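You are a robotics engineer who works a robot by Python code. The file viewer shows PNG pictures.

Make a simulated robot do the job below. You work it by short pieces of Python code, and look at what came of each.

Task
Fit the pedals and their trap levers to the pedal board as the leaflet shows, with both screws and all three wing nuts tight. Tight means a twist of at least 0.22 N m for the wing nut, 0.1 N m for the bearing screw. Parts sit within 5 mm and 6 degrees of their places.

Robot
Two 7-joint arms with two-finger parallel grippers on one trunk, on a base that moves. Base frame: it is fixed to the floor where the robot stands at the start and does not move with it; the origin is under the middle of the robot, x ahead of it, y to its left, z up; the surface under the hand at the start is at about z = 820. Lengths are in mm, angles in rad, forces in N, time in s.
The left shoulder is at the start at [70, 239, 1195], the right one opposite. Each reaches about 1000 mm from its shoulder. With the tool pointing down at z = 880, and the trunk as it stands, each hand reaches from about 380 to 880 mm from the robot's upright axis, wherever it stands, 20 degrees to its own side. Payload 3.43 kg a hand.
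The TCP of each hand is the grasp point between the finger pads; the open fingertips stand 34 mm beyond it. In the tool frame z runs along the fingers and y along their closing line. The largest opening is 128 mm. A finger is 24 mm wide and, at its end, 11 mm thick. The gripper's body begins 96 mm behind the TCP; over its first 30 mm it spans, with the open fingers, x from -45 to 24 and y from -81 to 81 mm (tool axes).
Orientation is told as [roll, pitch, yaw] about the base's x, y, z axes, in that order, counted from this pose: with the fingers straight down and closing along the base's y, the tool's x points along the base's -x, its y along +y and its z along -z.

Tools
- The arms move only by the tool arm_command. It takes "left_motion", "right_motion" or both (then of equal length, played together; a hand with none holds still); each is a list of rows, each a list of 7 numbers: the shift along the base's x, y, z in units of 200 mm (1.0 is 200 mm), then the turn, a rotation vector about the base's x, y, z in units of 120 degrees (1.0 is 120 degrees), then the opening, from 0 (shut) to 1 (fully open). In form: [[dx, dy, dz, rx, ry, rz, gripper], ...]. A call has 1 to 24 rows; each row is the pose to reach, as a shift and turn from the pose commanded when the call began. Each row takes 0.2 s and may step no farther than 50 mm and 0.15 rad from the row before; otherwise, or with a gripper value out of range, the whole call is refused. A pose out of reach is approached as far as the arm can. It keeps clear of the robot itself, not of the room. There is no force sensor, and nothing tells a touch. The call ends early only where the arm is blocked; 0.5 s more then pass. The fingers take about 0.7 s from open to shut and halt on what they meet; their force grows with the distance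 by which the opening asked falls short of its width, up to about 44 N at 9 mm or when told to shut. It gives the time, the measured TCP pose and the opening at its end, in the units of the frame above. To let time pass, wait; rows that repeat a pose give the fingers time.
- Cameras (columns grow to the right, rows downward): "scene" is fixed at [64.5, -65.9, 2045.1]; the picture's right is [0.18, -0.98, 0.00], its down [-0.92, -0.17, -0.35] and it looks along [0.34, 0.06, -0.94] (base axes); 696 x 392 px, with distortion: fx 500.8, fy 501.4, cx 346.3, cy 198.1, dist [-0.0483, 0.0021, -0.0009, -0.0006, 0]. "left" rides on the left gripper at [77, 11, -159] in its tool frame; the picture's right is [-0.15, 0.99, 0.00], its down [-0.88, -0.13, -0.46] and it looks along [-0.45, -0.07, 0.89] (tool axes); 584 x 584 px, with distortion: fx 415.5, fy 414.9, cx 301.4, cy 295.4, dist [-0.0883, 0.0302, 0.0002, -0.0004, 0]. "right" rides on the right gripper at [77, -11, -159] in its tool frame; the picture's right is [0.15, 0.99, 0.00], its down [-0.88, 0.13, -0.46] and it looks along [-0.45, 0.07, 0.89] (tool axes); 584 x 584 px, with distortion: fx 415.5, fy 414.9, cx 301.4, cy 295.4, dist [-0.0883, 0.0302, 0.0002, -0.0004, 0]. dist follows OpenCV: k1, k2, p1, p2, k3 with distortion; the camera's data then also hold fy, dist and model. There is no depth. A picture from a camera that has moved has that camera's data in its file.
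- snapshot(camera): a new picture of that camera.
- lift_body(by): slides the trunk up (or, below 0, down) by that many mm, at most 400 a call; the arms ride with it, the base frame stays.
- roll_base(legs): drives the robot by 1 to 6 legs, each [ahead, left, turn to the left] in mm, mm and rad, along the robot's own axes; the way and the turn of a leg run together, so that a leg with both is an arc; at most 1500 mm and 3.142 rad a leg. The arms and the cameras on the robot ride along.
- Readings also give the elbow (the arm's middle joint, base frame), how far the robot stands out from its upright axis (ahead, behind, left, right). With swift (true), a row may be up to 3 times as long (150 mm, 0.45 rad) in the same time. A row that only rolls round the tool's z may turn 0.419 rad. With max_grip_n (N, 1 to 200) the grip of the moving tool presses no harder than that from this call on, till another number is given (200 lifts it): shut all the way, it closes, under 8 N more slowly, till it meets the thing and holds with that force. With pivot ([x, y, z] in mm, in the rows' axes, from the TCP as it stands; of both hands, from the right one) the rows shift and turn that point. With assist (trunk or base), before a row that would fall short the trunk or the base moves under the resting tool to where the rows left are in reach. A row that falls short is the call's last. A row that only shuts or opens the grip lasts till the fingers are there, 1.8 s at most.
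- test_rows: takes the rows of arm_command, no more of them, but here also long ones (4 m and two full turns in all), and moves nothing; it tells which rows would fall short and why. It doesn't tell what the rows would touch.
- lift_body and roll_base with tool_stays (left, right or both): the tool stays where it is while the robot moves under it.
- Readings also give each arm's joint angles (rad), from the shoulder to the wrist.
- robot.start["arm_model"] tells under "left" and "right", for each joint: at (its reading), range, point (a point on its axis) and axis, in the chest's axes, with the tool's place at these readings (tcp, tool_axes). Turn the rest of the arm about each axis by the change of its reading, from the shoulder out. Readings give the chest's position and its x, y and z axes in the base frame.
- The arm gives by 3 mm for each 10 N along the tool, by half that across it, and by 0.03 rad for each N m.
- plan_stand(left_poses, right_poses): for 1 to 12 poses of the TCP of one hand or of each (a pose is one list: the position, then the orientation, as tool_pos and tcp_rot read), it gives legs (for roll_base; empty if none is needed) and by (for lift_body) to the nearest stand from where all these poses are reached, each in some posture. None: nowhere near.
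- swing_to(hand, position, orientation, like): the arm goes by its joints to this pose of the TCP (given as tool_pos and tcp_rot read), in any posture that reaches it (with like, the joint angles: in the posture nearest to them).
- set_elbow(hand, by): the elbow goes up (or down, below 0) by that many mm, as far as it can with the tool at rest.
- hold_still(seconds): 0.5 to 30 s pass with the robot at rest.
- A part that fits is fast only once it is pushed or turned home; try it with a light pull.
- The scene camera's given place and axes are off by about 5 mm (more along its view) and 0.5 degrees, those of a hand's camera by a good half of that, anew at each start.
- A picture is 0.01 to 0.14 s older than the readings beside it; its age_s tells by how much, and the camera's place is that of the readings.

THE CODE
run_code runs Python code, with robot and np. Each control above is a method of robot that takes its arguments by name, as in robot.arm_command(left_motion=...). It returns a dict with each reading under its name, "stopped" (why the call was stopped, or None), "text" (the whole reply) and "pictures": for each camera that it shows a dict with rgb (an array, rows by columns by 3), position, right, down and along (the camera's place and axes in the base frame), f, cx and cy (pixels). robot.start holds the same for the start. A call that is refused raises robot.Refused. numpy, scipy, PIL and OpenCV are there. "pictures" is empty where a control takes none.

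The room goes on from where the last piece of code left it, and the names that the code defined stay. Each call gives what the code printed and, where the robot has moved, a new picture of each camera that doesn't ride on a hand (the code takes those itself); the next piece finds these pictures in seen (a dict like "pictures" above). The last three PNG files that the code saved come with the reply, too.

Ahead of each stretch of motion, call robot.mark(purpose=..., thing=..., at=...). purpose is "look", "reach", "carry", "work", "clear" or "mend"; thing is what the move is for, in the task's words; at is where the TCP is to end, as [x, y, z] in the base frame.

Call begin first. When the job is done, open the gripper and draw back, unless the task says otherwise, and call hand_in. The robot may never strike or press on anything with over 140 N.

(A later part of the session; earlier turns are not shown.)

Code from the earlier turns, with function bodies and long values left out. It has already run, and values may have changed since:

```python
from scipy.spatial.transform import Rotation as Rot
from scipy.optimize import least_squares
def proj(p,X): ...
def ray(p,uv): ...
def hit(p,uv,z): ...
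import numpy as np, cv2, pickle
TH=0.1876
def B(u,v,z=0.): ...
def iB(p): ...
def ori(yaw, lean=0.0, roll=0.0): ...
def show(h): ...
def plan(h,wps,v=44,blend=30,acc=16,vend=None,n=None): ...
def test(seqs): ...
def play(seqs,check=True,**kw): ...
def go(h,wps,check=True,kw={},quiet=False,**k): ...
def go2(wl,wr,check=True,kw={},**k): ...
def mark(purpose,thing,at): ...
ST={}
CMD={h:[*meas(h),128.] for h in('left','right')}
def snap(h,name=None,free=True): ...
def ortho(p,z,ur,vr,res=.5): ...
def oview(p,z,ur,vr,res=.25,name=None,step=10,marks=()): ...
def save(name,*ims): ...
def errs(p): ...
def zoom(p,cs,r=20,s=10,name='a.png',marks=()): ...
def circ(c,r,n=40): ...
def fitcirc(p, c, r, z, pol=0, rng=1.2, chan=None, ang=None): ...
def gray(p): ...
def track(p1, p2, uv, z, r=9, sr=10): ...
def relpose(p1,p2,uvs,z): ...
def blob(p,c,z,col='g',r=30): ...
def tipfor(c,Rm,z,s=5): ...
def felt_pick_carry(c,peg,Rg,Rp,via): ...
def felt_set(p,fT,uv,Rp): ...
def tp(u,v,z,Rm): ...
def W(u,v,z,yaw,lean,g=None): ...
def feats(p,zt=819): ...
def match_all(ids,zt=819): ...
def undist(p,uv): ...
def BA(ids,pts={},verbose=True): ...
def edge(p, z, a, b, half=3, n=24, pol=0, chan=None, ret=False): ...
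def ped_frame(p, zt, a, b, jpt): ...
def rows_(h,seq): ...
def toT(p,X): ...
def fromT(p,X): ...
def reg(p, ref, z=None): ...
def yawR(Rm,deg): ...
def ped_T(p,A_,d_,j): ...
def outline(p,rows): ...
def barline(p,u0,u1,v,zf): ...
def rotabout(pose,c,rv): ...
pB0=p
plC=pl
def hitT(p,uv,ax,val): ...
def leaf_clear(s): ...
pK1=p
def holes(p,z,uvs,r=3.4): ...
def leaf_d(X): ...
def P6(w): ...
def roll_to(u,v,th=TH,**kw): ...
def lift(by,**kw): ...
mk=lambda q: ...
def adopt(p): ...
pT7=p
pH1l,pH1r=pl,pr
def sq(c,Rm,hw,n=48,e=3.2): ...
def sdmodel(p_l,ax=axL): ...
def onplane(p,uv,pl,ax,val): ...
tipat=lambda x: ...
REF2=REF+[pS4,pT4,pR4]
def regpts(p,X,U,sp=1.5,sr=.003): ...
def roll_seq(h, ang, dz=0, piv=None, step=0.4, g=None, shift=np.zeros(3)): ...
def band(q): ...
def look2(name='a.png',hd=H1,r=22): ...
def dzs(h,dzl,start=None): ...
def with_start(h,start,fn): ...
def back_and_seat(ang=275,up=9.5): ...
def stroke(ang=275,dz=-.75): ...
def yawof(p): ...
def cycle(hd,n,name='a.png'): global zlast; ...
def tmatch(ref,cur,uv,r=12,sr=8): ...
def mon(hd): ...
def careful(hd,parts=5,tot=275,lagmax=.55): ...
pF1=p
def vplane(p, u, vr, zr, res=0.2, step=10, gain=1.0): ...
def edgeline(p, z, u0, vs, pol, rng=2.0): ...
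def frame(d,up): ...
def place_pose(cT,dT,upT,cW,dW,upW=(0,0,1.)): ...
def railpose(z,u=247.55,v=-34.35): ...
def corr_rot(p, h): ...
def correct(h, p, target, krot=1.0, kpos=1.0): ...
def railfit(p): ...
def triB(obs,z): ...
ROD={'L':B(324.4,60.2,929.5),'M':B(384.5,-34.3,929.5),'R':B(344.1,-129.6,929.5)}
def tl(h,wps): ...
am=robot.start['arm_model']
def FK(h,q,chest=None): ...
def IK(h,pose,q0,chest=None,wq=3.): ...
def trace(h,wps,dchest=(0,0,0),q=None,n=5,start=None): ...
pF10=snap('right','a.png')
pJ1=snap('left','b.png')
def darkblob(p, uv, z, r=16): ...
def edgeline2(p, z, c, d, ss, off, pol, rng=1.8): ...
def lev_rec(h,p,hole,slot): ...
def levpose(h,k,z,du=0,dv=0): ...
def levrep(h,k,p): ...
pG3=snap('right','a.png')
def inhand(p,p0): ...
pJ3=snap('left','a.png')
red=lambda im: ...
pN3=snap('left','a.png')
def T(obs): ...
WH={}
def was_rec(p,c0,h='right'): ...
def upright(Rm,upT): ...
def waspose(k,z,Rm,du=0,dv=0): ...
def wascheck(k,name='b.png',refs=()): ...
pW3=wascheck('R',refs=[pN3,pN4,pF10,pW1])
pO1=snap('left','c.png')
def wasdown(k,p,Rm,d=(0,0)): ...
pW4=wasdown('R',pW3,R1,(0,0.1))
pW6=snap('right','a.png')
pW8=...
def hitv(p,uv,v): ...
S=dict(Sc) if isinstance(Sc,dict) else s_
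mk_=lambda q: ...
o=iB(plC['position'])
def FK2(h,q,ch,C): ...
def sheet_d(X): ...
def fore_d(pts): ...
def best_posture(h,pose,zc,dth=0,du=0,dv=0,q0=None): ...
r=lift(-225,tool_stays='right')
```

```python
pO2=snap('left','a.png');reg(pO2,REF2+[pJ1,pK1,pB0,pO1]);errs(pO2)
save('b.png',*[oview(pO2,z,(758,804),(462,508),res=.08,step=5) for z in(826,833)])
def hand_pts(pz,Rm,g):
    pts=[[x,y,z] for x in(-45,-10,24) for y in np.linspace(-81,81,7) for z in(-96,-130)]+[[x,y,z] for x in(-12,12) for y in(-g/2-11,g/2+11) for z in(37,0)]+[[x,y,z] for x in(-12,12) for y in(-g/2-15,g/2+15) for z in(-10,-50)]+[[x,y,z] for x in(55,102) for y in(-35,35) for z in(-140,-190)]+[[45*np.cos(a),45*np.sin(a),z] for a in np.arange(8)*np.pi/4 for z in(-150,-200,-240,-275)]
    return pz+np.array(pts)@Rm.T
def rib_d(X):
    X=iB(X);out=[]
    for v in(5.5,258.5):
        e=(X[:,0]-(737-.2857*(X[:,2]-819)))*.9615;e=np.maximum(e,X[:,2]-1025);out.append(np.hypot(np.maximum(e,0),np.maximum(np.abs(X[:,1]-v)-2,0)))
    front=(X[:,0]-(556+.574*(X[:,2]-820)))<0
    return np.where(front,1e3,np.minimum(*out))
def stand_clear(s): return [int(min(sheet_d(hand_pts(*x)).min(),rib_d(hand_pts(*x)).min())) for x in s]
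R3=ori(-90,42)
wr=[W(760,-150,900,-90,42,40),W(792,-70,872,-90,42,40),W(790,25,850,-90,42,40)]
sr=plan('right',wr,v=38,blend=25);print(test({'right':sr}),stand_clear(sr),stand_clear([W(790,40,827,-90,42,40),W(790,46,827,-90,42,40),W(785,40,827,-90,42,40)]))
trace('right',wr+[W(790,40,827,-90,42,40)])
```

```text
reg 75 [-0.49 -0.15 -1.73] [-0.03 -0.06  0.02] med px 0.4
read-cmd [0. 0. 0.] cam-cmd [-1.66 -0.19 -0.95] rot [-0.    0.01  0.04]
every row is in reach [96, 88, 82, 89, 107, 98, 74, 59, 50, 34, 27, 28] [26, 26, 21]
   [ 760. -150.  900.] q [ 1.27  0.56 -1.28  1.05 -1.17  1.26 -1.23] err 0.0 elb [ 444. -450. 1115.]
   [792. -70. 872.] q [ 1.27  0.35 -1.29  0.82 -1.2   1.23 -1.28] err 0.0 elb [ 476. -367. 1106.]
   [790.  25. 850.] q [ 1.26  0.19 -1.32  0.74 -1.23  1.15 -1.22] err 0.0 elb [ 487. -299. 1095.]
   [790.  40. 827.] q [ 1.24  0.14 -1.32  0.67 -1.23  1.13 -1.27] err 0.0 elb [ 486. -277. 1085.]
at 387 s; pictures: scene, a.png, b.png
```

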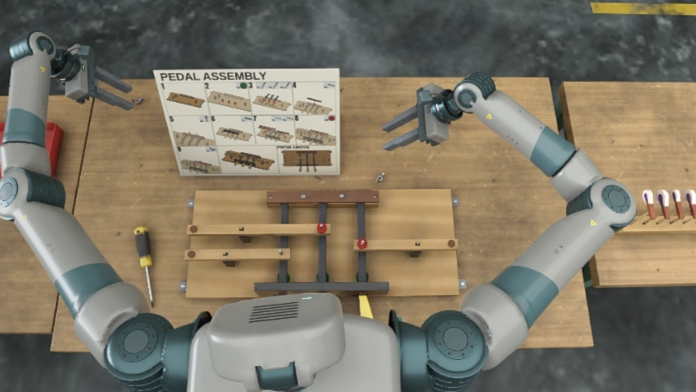

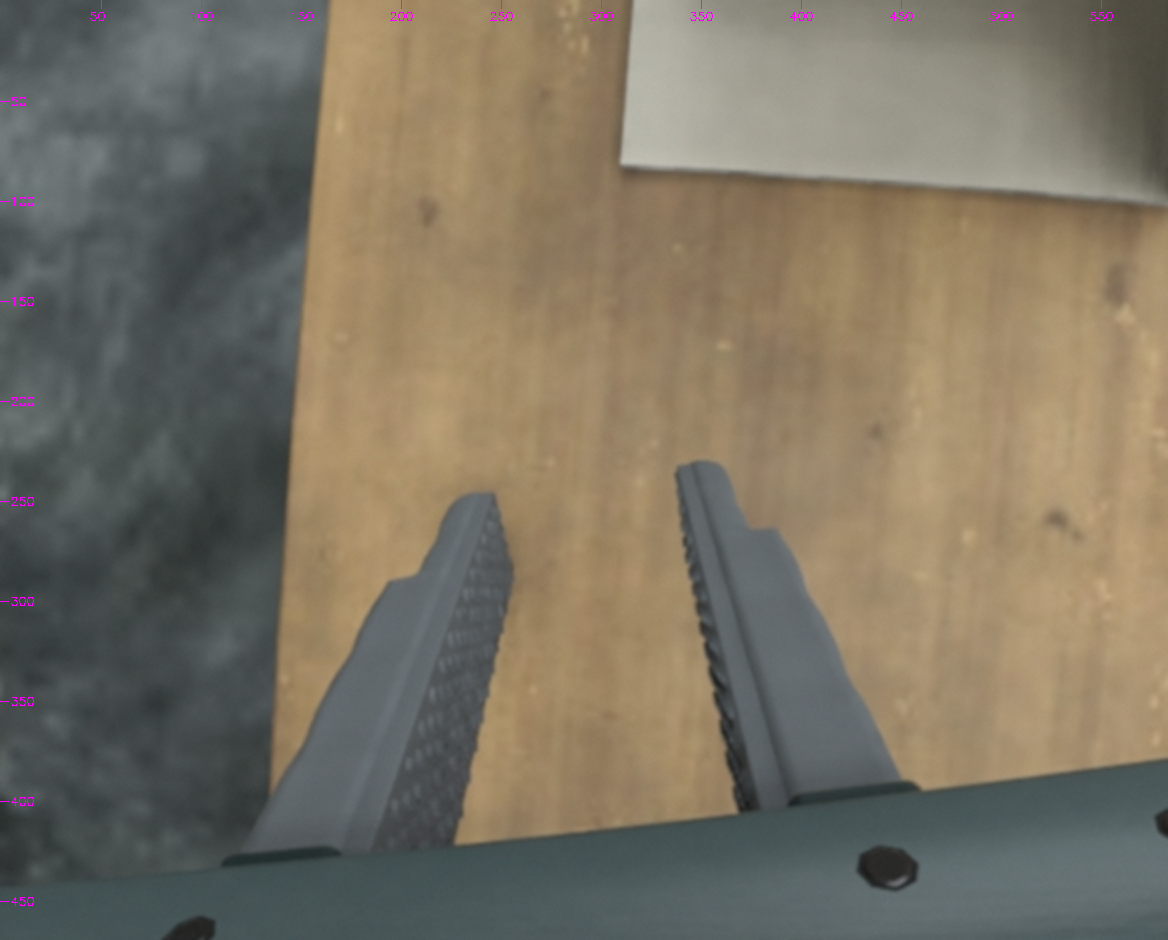

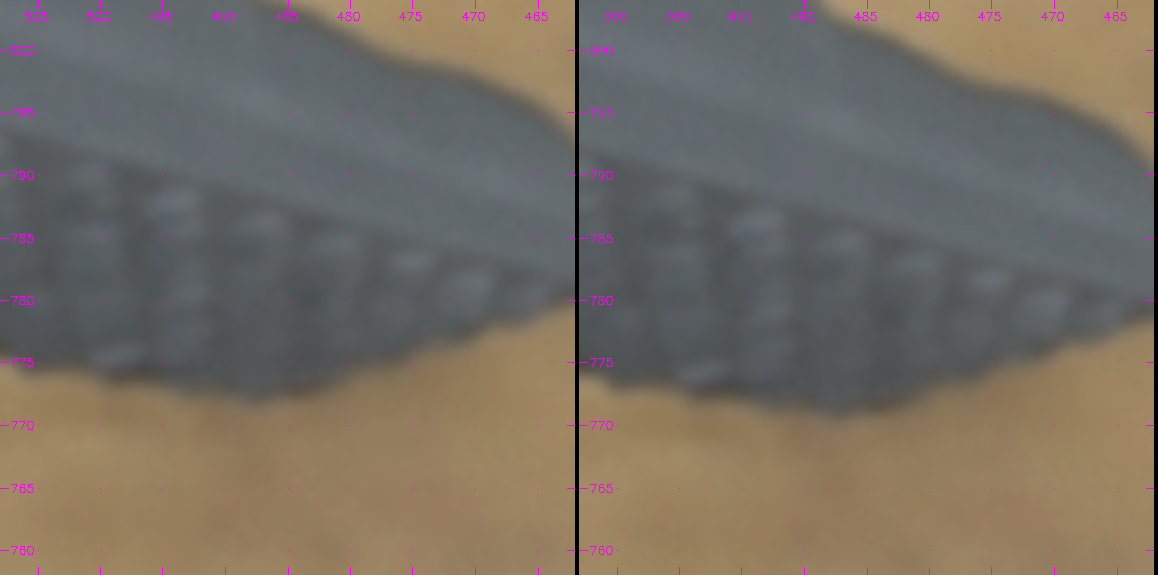

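```python
a=hit(pO1,(279.5,272.5),832);b=hit(pO1,(282,294.5),832);print(np.degrees(np.arctan2(*iB(b-a)[[1,0]])))
adopt(pO2)
wl=[W(775,483,875,102,4,36),W(781.3,484.6,846,102,0,34)]
sl=plan('left',wl,v=25,blend=15);print(len(sl),len(sr),stand_clear(sl))
sl=sl+[sl[-1]]*(len(sr)-len(sl));play({'left':sl,'right':sr})
pO3=snap('left','a.png');reg(pO3,REF2+[pJ1,pK1,pB0,pO1,pO2]);errs(pO3)
pW11=snap('right','b.png');reg(pW11,REF2+[pO1,pF1]);errs(pW11);show('left');show('right')
```

```text
100.90287078500869
7 12 [96, 85, 76, 72, 73, 70, 71]
reg 87 [ 0.37 -0.23 -1.1 ] [ 0.02 -0.02  0.04] med px 0.49
read-cmd [0.4  0.02 0.9 ] cam-cmd [-0.84  0.18  1.41] rot [-0.2   0.13  0.2 ]
reg 8 [ 0.36 -1.56  0.87] [ 0.02 -0.   -0.06] med px 0.42
read-cmd [ 0.89 -0.01  0.13] cam-cmd [-0.1  -0.95 -1.04] rot [ 0.07  0.15 -0.03]
left tcp [677.6 621.9 880.9] tipB [781.59 484.49 846.9 ] err [0.54 0.05 0.13] [-0.25  0.14  0.12] w 34.8 q [ 1.34  0.61 -1.25  0.62 -1.83  1.52 -1.37] elb [348.7, 523.8, 1143.3] t 390.8
right tcp [776.6 149.7 875.4] tipB [790.81  25.01 850.16] err [0.56 0.42 0.44] [0.03 0.14 0.07] w 39.7 q [ 1.25  0.21 -1.3   0.79 -1.26  1.15 -1.2 ] elb [535.6, -211.0, 1092.9] t 390.8
at 391 s; pictures: scene, a.png, b.png
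```

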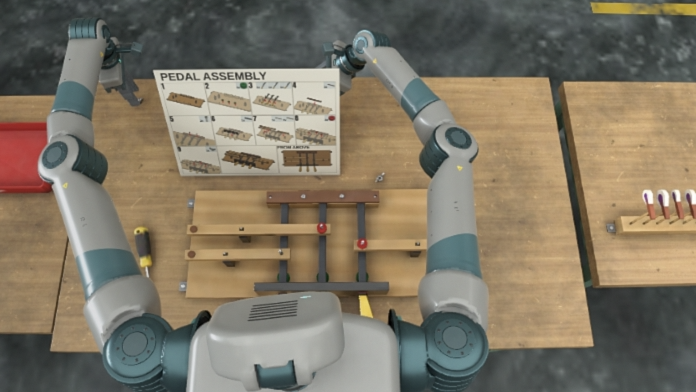

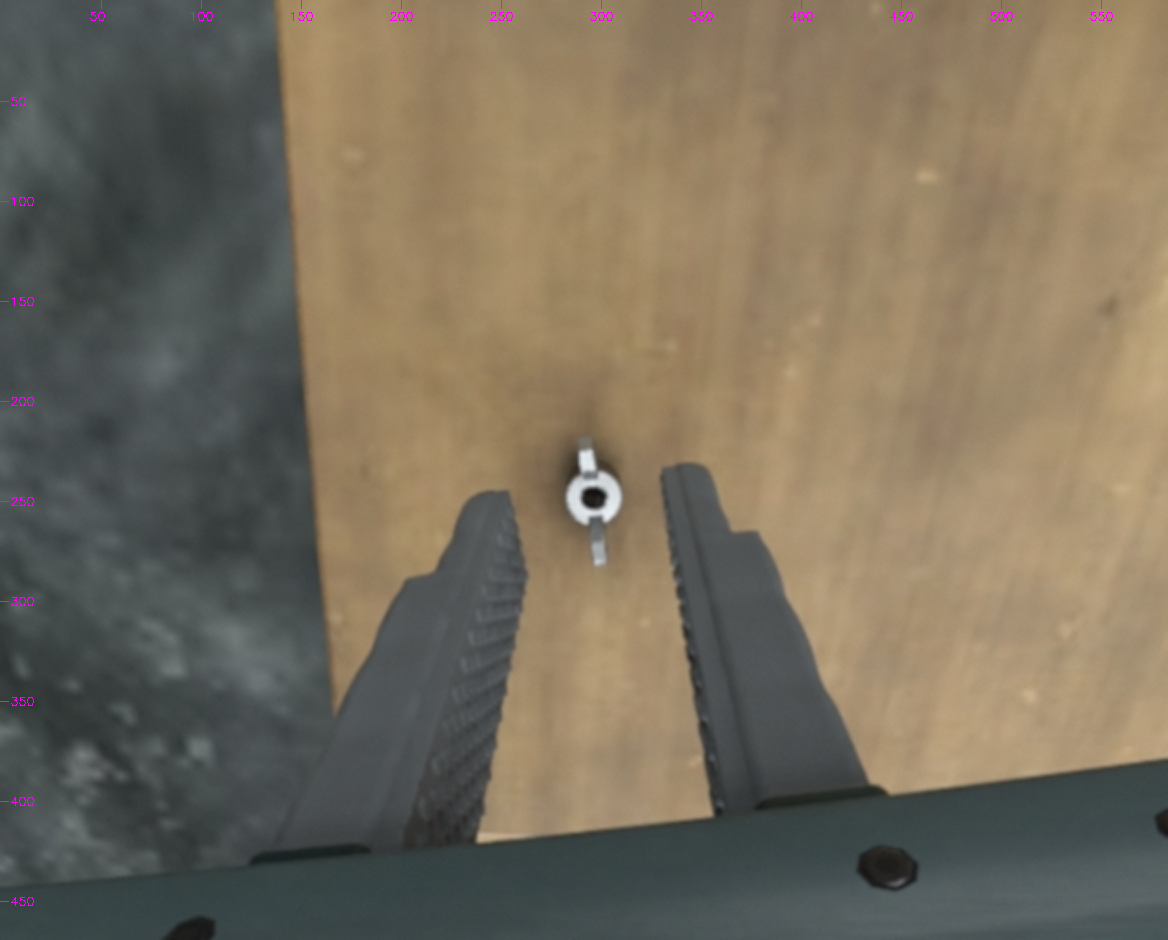

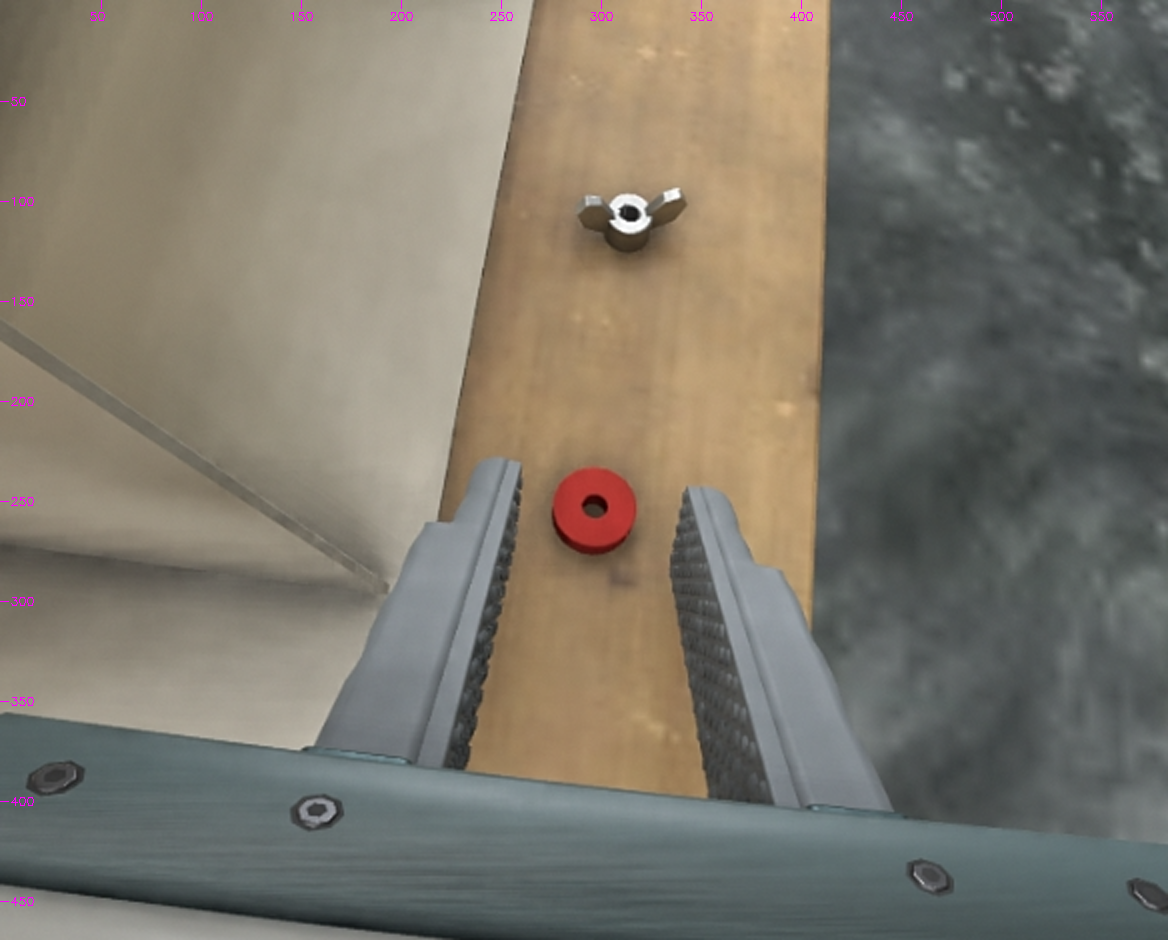

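```python
c3=fitcirc(pW11,hit(pW11,(297,253),823.5),3.6,823.5,pol=0,rng=1.2);print('washer',iB(c3[0]),c3[1:],iB(fromT(pW11,[0,0,34])))
n2=fitcirc(pO3,hit(pO3,(296.5,248.5),826),3.3,826,pol=1,rng=1.2);print('nut2',iB(n2[0]),n2[1:],iB(fromT(pO3,[0,0,34])),yawof(pO3))
n2o=fitcirc(pO3,n2[0],7.4,826,pol=-1,rng=1.2);print('nut2 outer',iB(n2o[0]),n2o[1:])
n3=fitcirc(pW11,hit(pW11,(315,106),826),3.3,826,pol=1,rng=1.2);print('nut3',iB(n3[0]),n3[1:])
save('a.png',*[oview(pO3,z,(758,804),(462,508),res=.08,step=5) for z in(826,833)])
save('b.png',*[oview(pW11,z,(768,814),(115,161),res=.08,step=5) for z in(826,833)])
```

```text
washer [790.87  36.24 823.5 ] (np.float64(3.6173288276151876), 0.0553640217923186) [790.57  23.15 850.6 ]
nut2 [781.37 484.91 826.  ] (np.float64(3.179869107214804), 0.11783552132440384) [781.44 484.31 845.67] 102.19812533627633
nut2 outer [781.32 484.72 826.  ] (np.float64(7.138220535378147), 0.0859321097908552)
nut3 [790.75 136.72 826.  ] (np.float64(3.3236194588856605), 0.11514378211018375)
at 391 s; pictures: a.png, b.png
```

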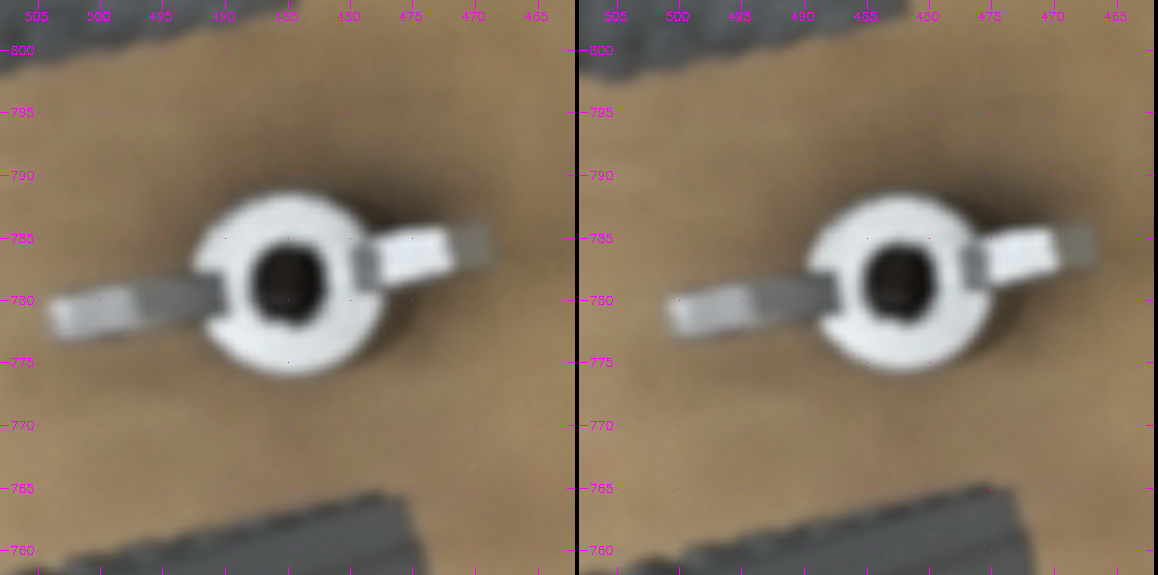

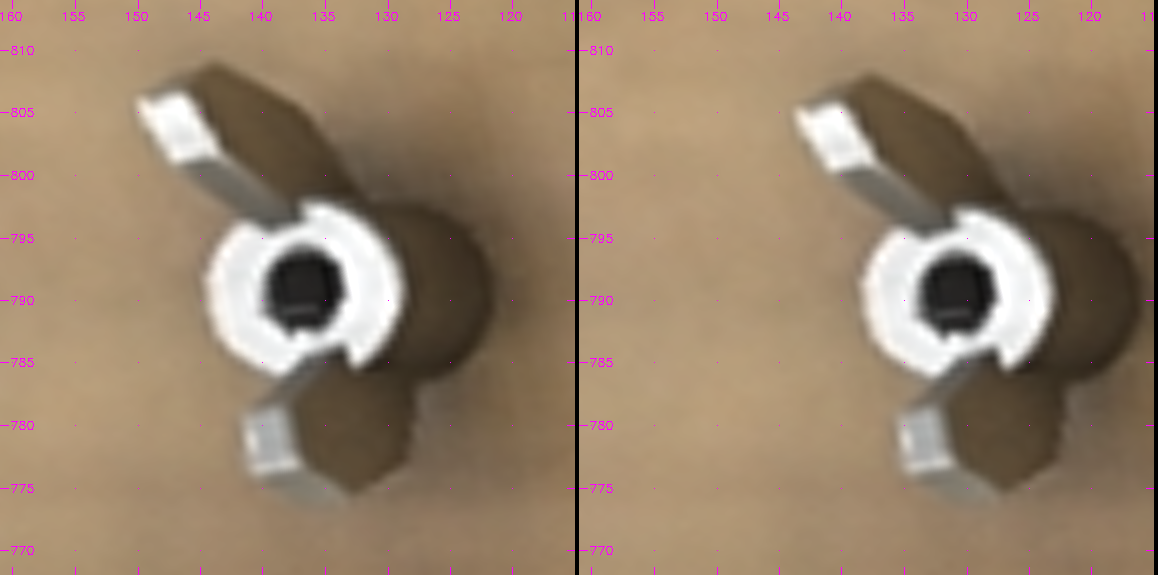

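```python
adopt(pO3);adopt(pW11);WAS3=c3[0];NUT3=n3[0]
print(stand_clear([[tipfor(WAS3,R3,827.3,6.4),R3,36]]))
go2([W(781.35,484.8,821.3,100.5,0,28)],[[tipfor(WAS3,R3,836,4),R3,37],[tipfor(WAS3,R3,827.2,6.4),R3,35]],v=18,blend=6)
play({'left':[[CMD['left'][0],CMD['left'][1],0]],'right':[[CMD['right'][0],CMD['right'][1],19]]})
show('left');show('right')
pO4=snap('left','a.png',free=False);reg(pO4,[pO3,pO2]);errs(pO4)
pW12=snap('right','b.png',free=False);reg(pW12,[pW11]);errs(pW12)
print(iB(fromT(pO4,[0,0,34])),iB(fromT(pW12,[0,0,34])));was_rec(pW12,WAS3)
```

```text
[29]
left tcp [677.7 622.  856.9] tipB [781.61 484.69 822.9 ] err [ 0.47 -0.02  1.6 ] [-0.07  0.34  0.02] w 27.8 q [ 1.32  0.57 -1.25  0.54 -1.83  1.49 -1.44] elb [354.9, 508.9, 1136.7] t 392.4
right tcp [773.3 168.  851.8] tipB [791.05  43.66 826.6 ] err [ 0.01  0.96 -0.67] [ 0.16  0.07 -0.01] w 34.6 q [ 1.23  0.15 -1.3   0.71 -1.26  1.12 -1.24] elb [528.6, -187.6, 1086.2] t 392.4
left tcp [677.7 622.4 857.2] tipB [781.93 485.06 823.2 ] err [0.47 0.38 1.9 ] [-0.03 -0.07 -0.15] w 13.5 q [ 1.32  0.58 -1.25  0.56 -1.83  1.48 -1.43] elb [353.1, 513.0, 1135.2] t 393.0
right tcp [773.  168.  851.8] tipB [790.75  43.71 826.6 ] err [-0.29  0.96 -0.67] [ 0.16  0.07 -0.01] w 22.6 q [ 1.23  0.15 -1.3   0.72 -1.26  1.12 -1.24] elb [528.2, -188.2, 1080.8] t 393.0
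reg 70 [ 0.38  0.72 -1.4 ] [-0.02 -0.07  0.11] med px 0.3
read-cmd [0.54 0.29 1.9 ] cam-cmd [-0.95  0.82  1.24] rot [-0.14 -0.13  0.05]
reg 39 [ 0.03 -1.55  1.45] [ 0.07 -0.02 -0.01] med px 0.22
read-cmd [-0.1   1.   -0.67] cam-cmd [-0.57  2.28 -0.73] rot [ 0.24  0.04 -0.07]
[781.6  485.99 821.47] [790.58  42.83 828.04]
washer [790.87  36.7  823.5 ] [3.65 0.04]
[-12.63   0.31  38.8 ] [296.81 272.31]
at 393 s; pictures: scene, a.png, b.png
```

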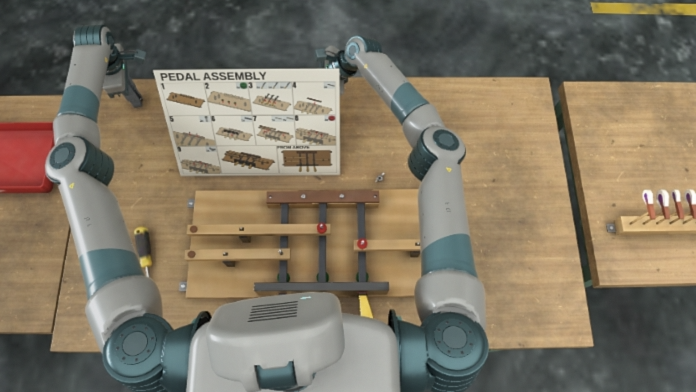

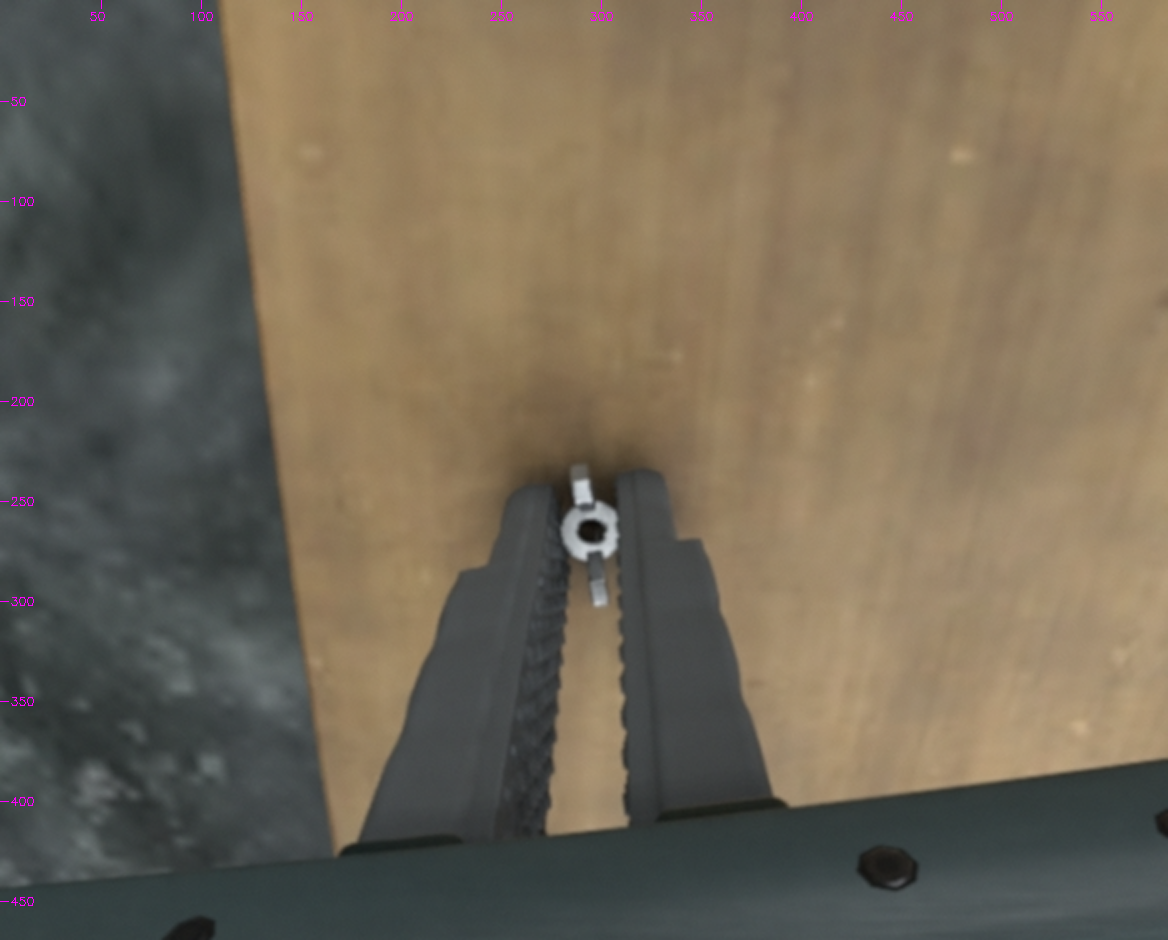

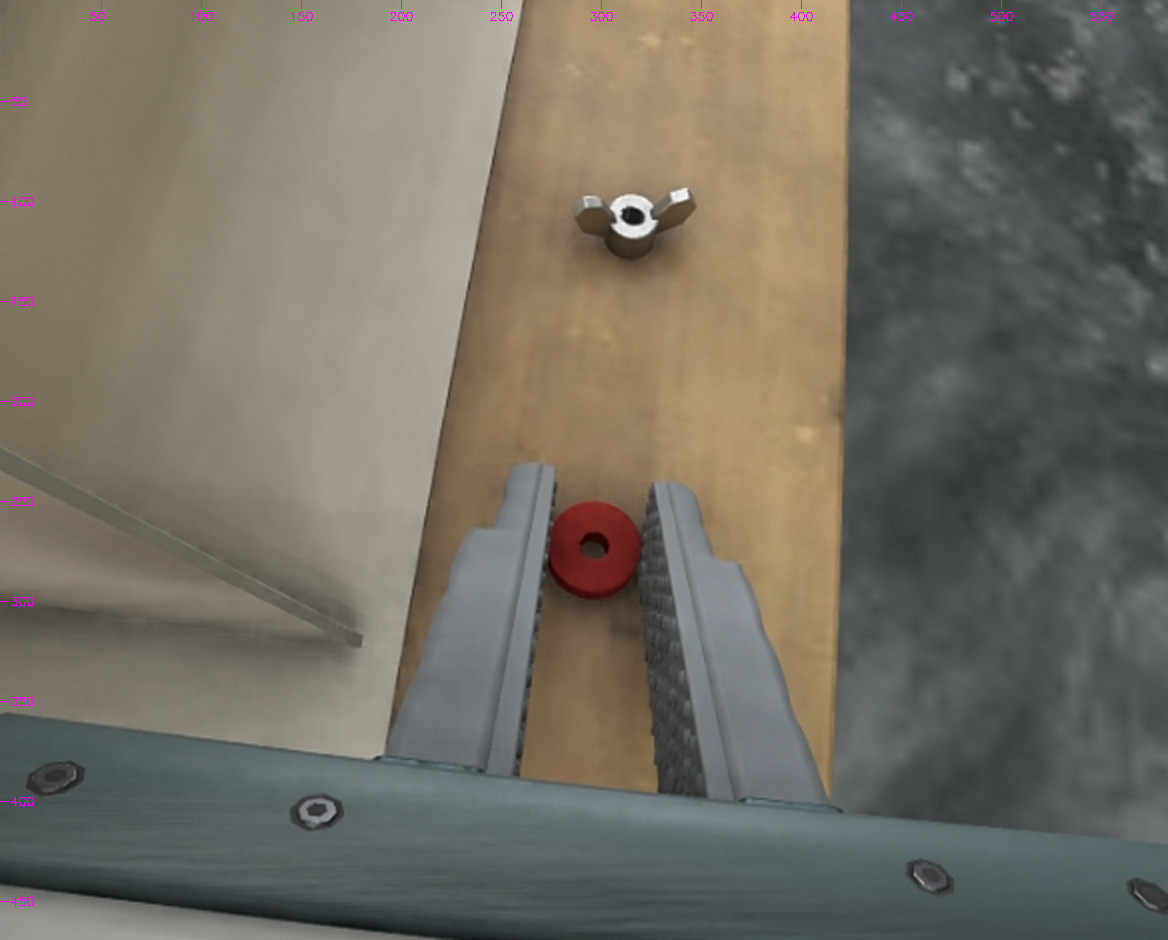

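```python
NH={}
def nut_rec(h,p,uv):
    a=fitcirc(p,hit(p,uv,826),3.3,826,pol=1,rng=1.2);b=fitcirc(p,a[0],7.3,826,pol=-1,rng=1.0);print('nut',iB(a[0]),np.round(a[1:],2),iB(b[0]),np.round(b[1:],2))
    c=a[0];NH[h]=dict(c=toT(p,c-[0,0,10]),top=toT(p,c),up=np.array([0,0,1.])@p['tR'],uv=proj(p,c)[0],p=p);print(NH[h]['c'],NH[h]['uv'])
nut_rec('left',pO4,(295.5,265.5))
adopt(pO4);adopt(pW12)
R4=ori(-60,42)
wr=[W(792,30,855,-90,42),W(794,-90,880,-90,42),W(740,-190,915,-88,42),W(560,-190,965,-78,42),waspose('L',968,ori(-64,42),60,-60),waspose('L',956,R4),waspose('L',934.5,R4)]
wl=[W(778,484,880,103,0),W(640,480,960,150,0),W(480,440,985,200,0)]
sr=plan('right',wr,v=42,blend=25);sl=plan('left',wl,v=32,blend=25);print(len(sl),len(sr));sl=sl+[sl[-1]]*(len(sr)-len(sl))
print(test({'left':sl,'right':sr}),stand_clear(sr),stand_clear(sl))
print(np.array([np.r_[iB(y[0]+34*y[1][:,2])] for y in sr]).round(0))
q=trace('right',wr);q=trace('left',wl+[W(344,-130,960,240,0),W(344,-130,935,245,0),W(344,-130,917,245,0)])
```

```text
nut [781.8  486.01 826.  ] [3.2  0.11] [781.67 486.   826.  ] [7.19 0.18]
[ 0.   -0.19 39.47] [295.32 265.28]
21 22
every row is in reach [38, 41, 53, 59, 78, 103, 130, 119, 103, 97, 96, 104, 103, 108, 123, 122, 128, 145, 166, 186, 191, 186] [72, 68, 67, 60, 54, 51, 51, 54, 59, 67, 74, 80, 86, 93, 102, 113, 125, 138, 148, 157, 161, 161]
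[[ 791.   36.  842.]
 [ 792.   11.  859.]
 [ 793.  -28.  867.]
 [ 794.  -67.  875.]
 [ 785. -105.  885.]
 [ 767. -139.  897.]
 [ 749. -173.  909.]
 [ 716. -190.  922.]
 [ 676. -190.  933.]
 [ 637. -190.  944.]
 [ 597. -190.  955.]
 [ 558. -184.  964.]
 [ 529. -156.  968.]
 [ 502. -126.  970.]
 [ 474.  -96.  972.]
 [ 447.  -66.  975.]
 [ 420.  -36.  977.]
 [ 393.   -7.  979.]
 [ 364.   22.  977.]
 [ 336.   51.  971.]
 [ 321.   65.  957.]
 [ 321.   65.  947.]]
   [792.  30. 855.] q [ 1.26  0.18 -1.3   0.74 -1.25  1.16 -1.21] err 0.0 elb [ 489. -295. 1096.]
   [794. -90. 880.] q [ 1.27  0.37 -1.26  0.82 -1.21  1.26 -1.29] err 0.0 elb [ 474. -377. 1107.]
   [ 740. -190.  915.] q [ 1.26  0.64 -1.23  1.11 -1.16  1.33 -1.26] err 0.0 elb [ 427. -481. 1118.]
   [ 560. -190.  965.] q [ 1.22  0.96 -1.22  1.79 -1.13  1.28 -1.05] err 0.0 elb [ 338. -582. 1136.]
   [381.   6. 980.] q [ 1.27  0.66 -1.32  2.26 -1.37  1.11 -0.52] err 0.0 elb [ 422. -488. 1119.]
   [321.  65. 968.] q [ 1.26  0.49 -1.38  2.33 -1.53  1.08 -0.33] err 0.0 elb [ 455. -421. 1101.]
   [321.  65. 947.] q [ 1.22  0.49 -1.41  2.32 -1.57  1.07 -0.35] err 0.0 elb [ 450. -423. 1087.]
   [778. 484. 880.] q [ 1.38  0.62 -1.25  0.65 -1.83  1.57 -1.34] err 0.0 elb [ 441.  454. 1158.]
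   [640. 480. 960.] q [ 1.32  1.03 -1.14  1.47 -1.72  1.77 -0.12] err 0.0 elb [ 323.  581. 1169.]
   [480. 440. 985.] q [ 1.26  1.32 -1.09  2.07 -1.56  1.76  1.09] err 0.0 elb [ 213.  638. 1190.]
   [ 344. -130.  960.] q [ 2.28 -0.24 -2.07  2.09 -1.1   0.73  2.98] err 0.1 elb [ 400.   99. 1472.]
   [ 344. -130.  935.] q [ 2.36 -0.35 -2.19  2.09 -1.    0.54  2.98] err 0.0 elb [ 369.   58. 1485.]
   [ 344. -130.  917.] q [ 2.35 -0.38 -2.23  2.08 -1.    0.5   2.98] err 2.5 elb [ 370.   47. 1475.]
at 393 s; pictures: scene
```

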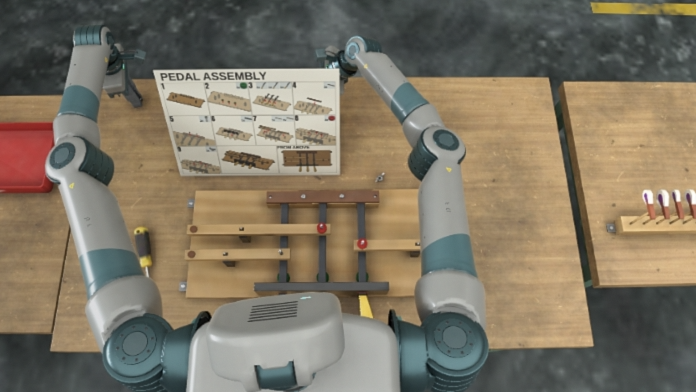

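```python
mark('carry','red washer',waspose('L',904,R4)[0])
play({'left':sl,'right':sr})
pW13=wascheck('L',refs=[pW8,pG3,pF10,pJ3]);show('left')
```

```text
reg 191 [ 0.58 -0.71 -0.48] [-0.   -0.04 -0.02] med px 0.19
read-cmd [ 0.72  4.25 -0.22] cam-cmd [-1.33  3.82 -2.49] rot [0.02 0.27 0.06]
hole-rod [0.19 1.99 3.66]
left tcp [ 389.3  521.7 1019.8] tipB [479.73 439.85 985.8 ] err [-0.22 -0.1   0.8 ] [-0.16  0.04 -0.29] w 13.5 q [ 1.24  1.32 -1.05  2.08 -1.55  1.78  1.09] elb [93.7, 663.7, 1188.5] t 398.6
at 399 s; pictures: scene, a.png, b.png
```

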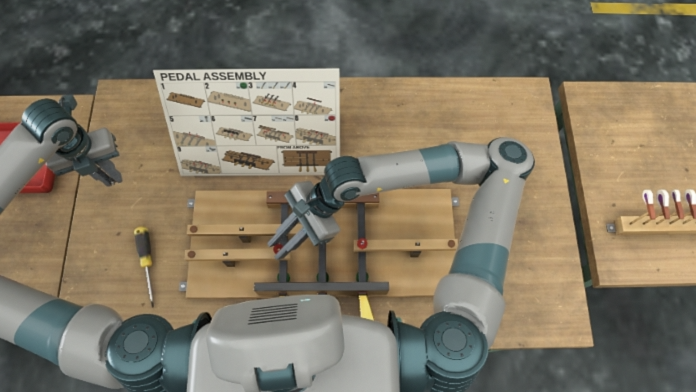

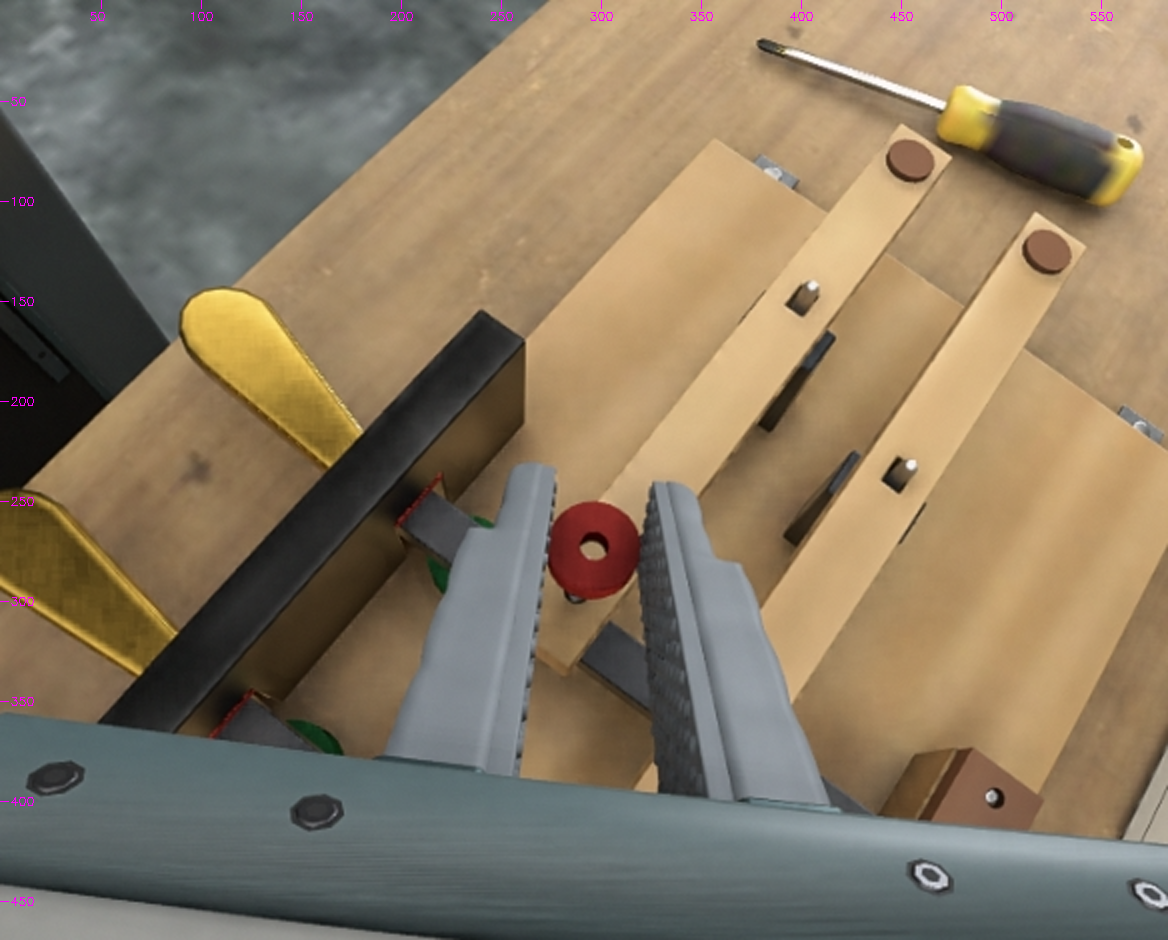

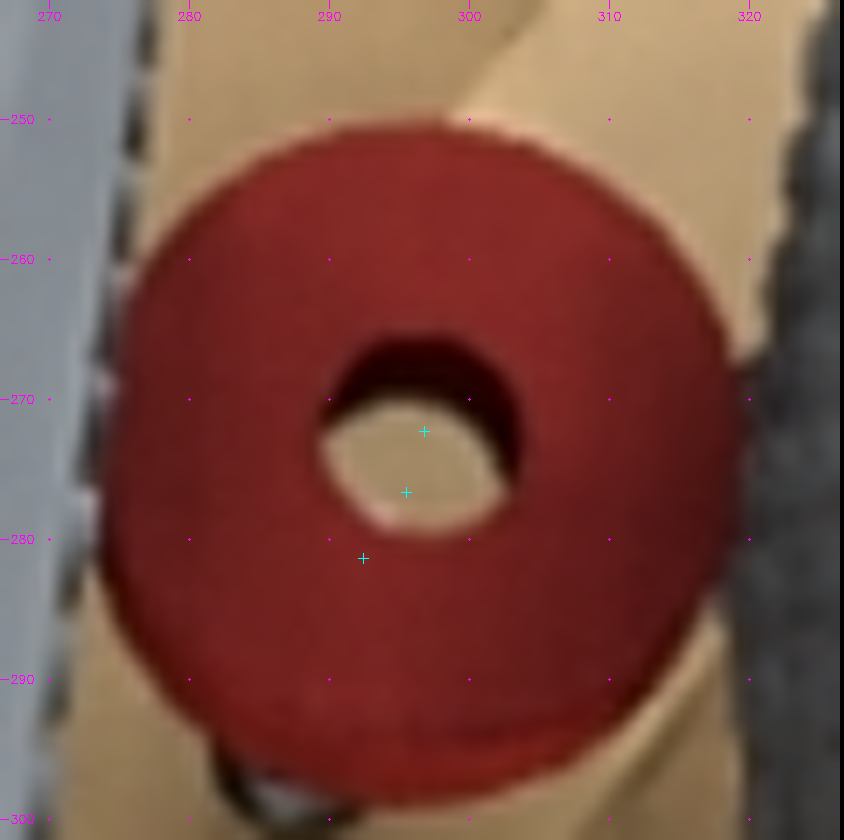

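```python
pW14=wasdown('L',pW13,R4,(0,0))
```

```text
reg 180 [ 0.57 -0.95 -0.86] [-0.05 -0.05 -0.04] med px 0.17
read-cmd [0.08 0.31 0.3 ] cam-cmd [-0.74  0.08 -1.49] rot [0.06 0.32 0.08]
hole-rod [-0.46 -0.08 -7.72]
at 400 s; pictures: scene, a.png, b.png
```

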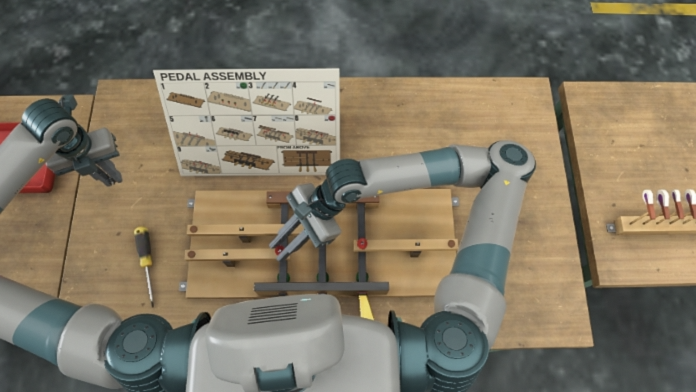

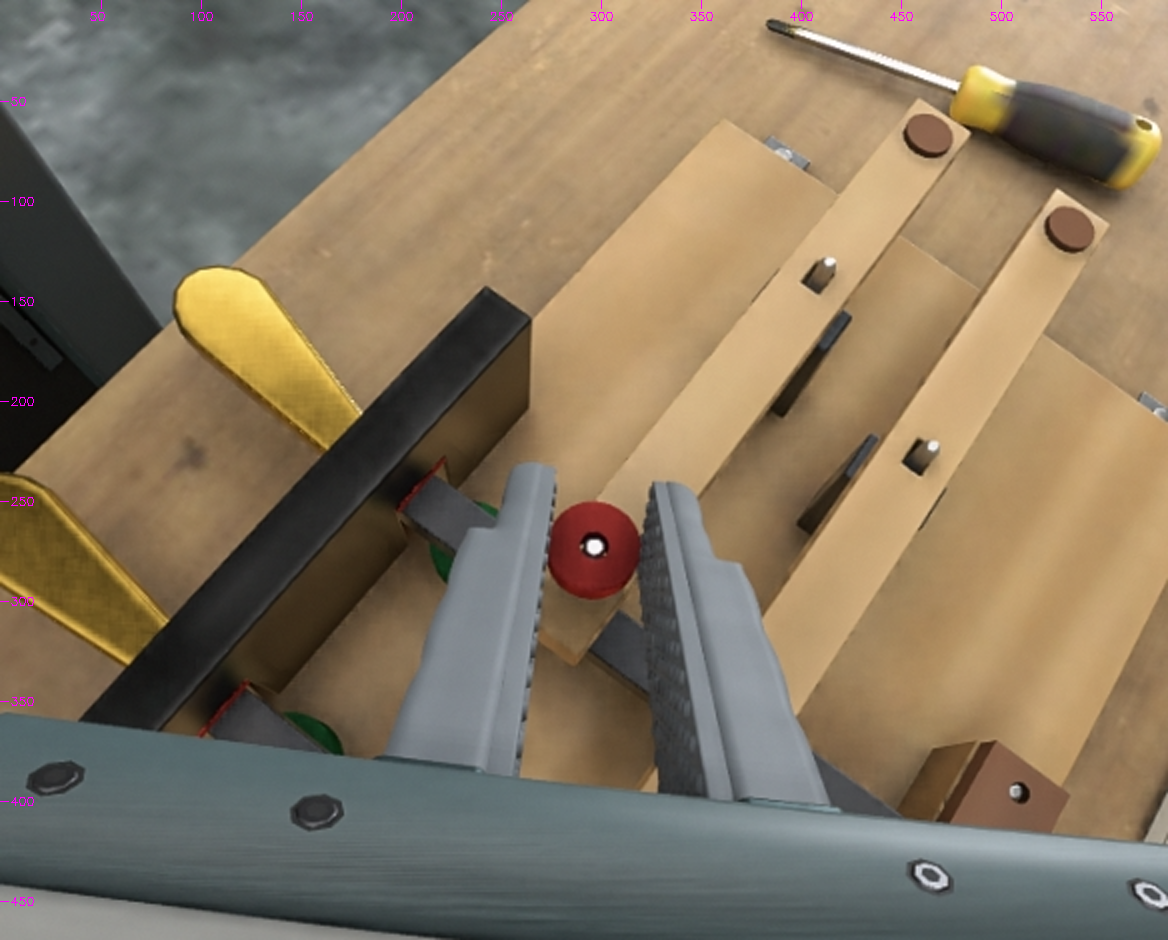

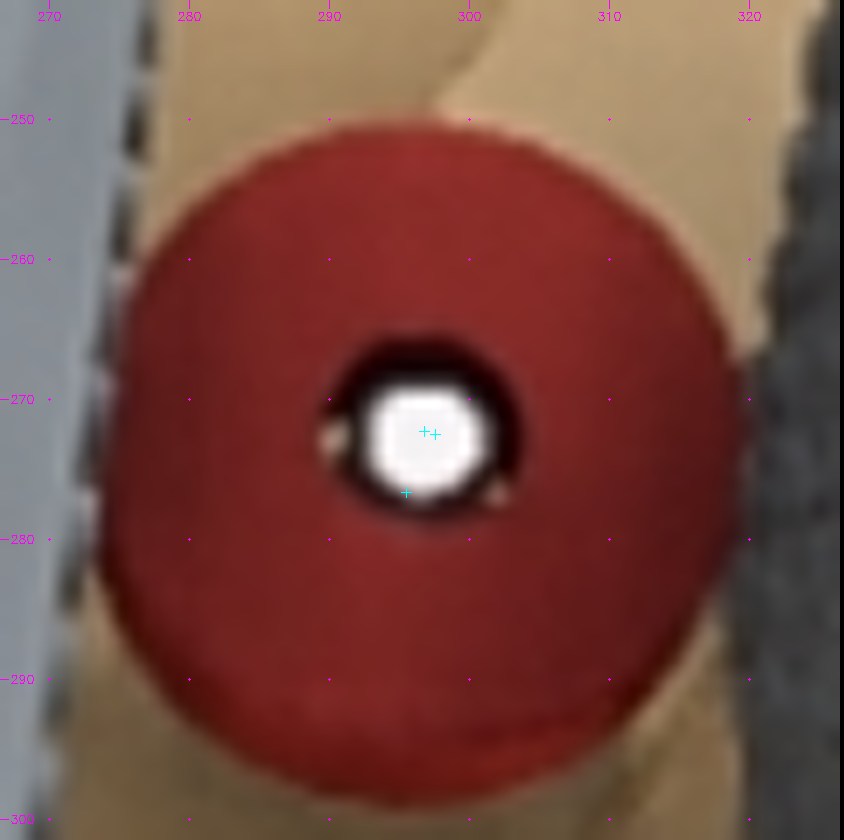

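```python
play({'right':dzs('right',[-5,-11,-16.5,-18.5],start=[CMD['right'][0]+B(.3,0,0),CMD['right'][1],CMD['right'][2]])})
pW15=snap('right',free=False);reg(pW15,REF2+[pW13,pW14]);errs(pW15);print('hole-rod',iB(fromT(pW15,WH['c'])-ROD['L']))
zoom(pW15,[WH['uv']],r=50,s=8,name='b.png',marks=[proj(pW15,ROD['L'])[0],WH['uv']])
if abs(fromT(pW15,WH['c'])[2]-904)<2.5:
    mark('clear','red washer',W(321,65,955,-60,42)[0])
    play({'right':[[CMD['right'][0]+[0,0,1],CMD['right'][1],35]]})
    mark('reach','wing nut',W(542.4,-182.4,821.5,-44.5,0)[0])
    wr=[W(321,65,962,-60,42,35),W(420,-60,965,-54,22,34),W(538,-178,915,-45,2,32),W(542.4,-182.4,846,-44.5,0,32)]
    sr=plan('right',wr,v=38,blend=18);print(stand_clear(sr));print(np.array([np.r_[iB(y[0]+34*y[1][:,2])] for y in sr]).round(0))
    play({'right':sr})
    pP1=snap('right','a.png');reg(pP1,REF2+[pW3,pW4,pT7,pN3]);errs(pP1)
```

```text
reg 211 [ 0.87 -0.27 -0.36] [-0.   -0.03  0.02] med px 0.17
read-cmd [ 0.53 -0.23  0.6 ] cam-cmd [-0.52 -0.85 -0.62] rot [-0.01  0.34  0.09]
hole-rod [  0.12   0.02 -25.74]
[179, 190, 177, 163, 150, 135, 116, 101, 90, 86, 72, 64, 61]
[[ 321.   66.  933.]
 [ 326.   58.  960.]
 [ 350.   28.  963.]
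 [ 375.   -3.  963.]
 [ 399.  -34.  964.]
 [ 424.  -64.  962.]
 [ 451.  -91.  951.]
 [ 478. -118.  940.]
 [ 504. -145.  929.]
 [ 531. -171.  917.]
 [ 540. -180.  883.]
 [ 542. -182.  857.]
 [ 542. -182.  846.]]
reg 184 [-0.39  0.21 -1.03] [-0.02  0.04  0.05] med px 0.28
read-cmd [-0.12  0.98 -1.  ] cam-cmd [ 0.12  0.77 -2.75] rot [0.28 0.49 0.02]
at 405 s; pictures: scene, b.png, a.png
```

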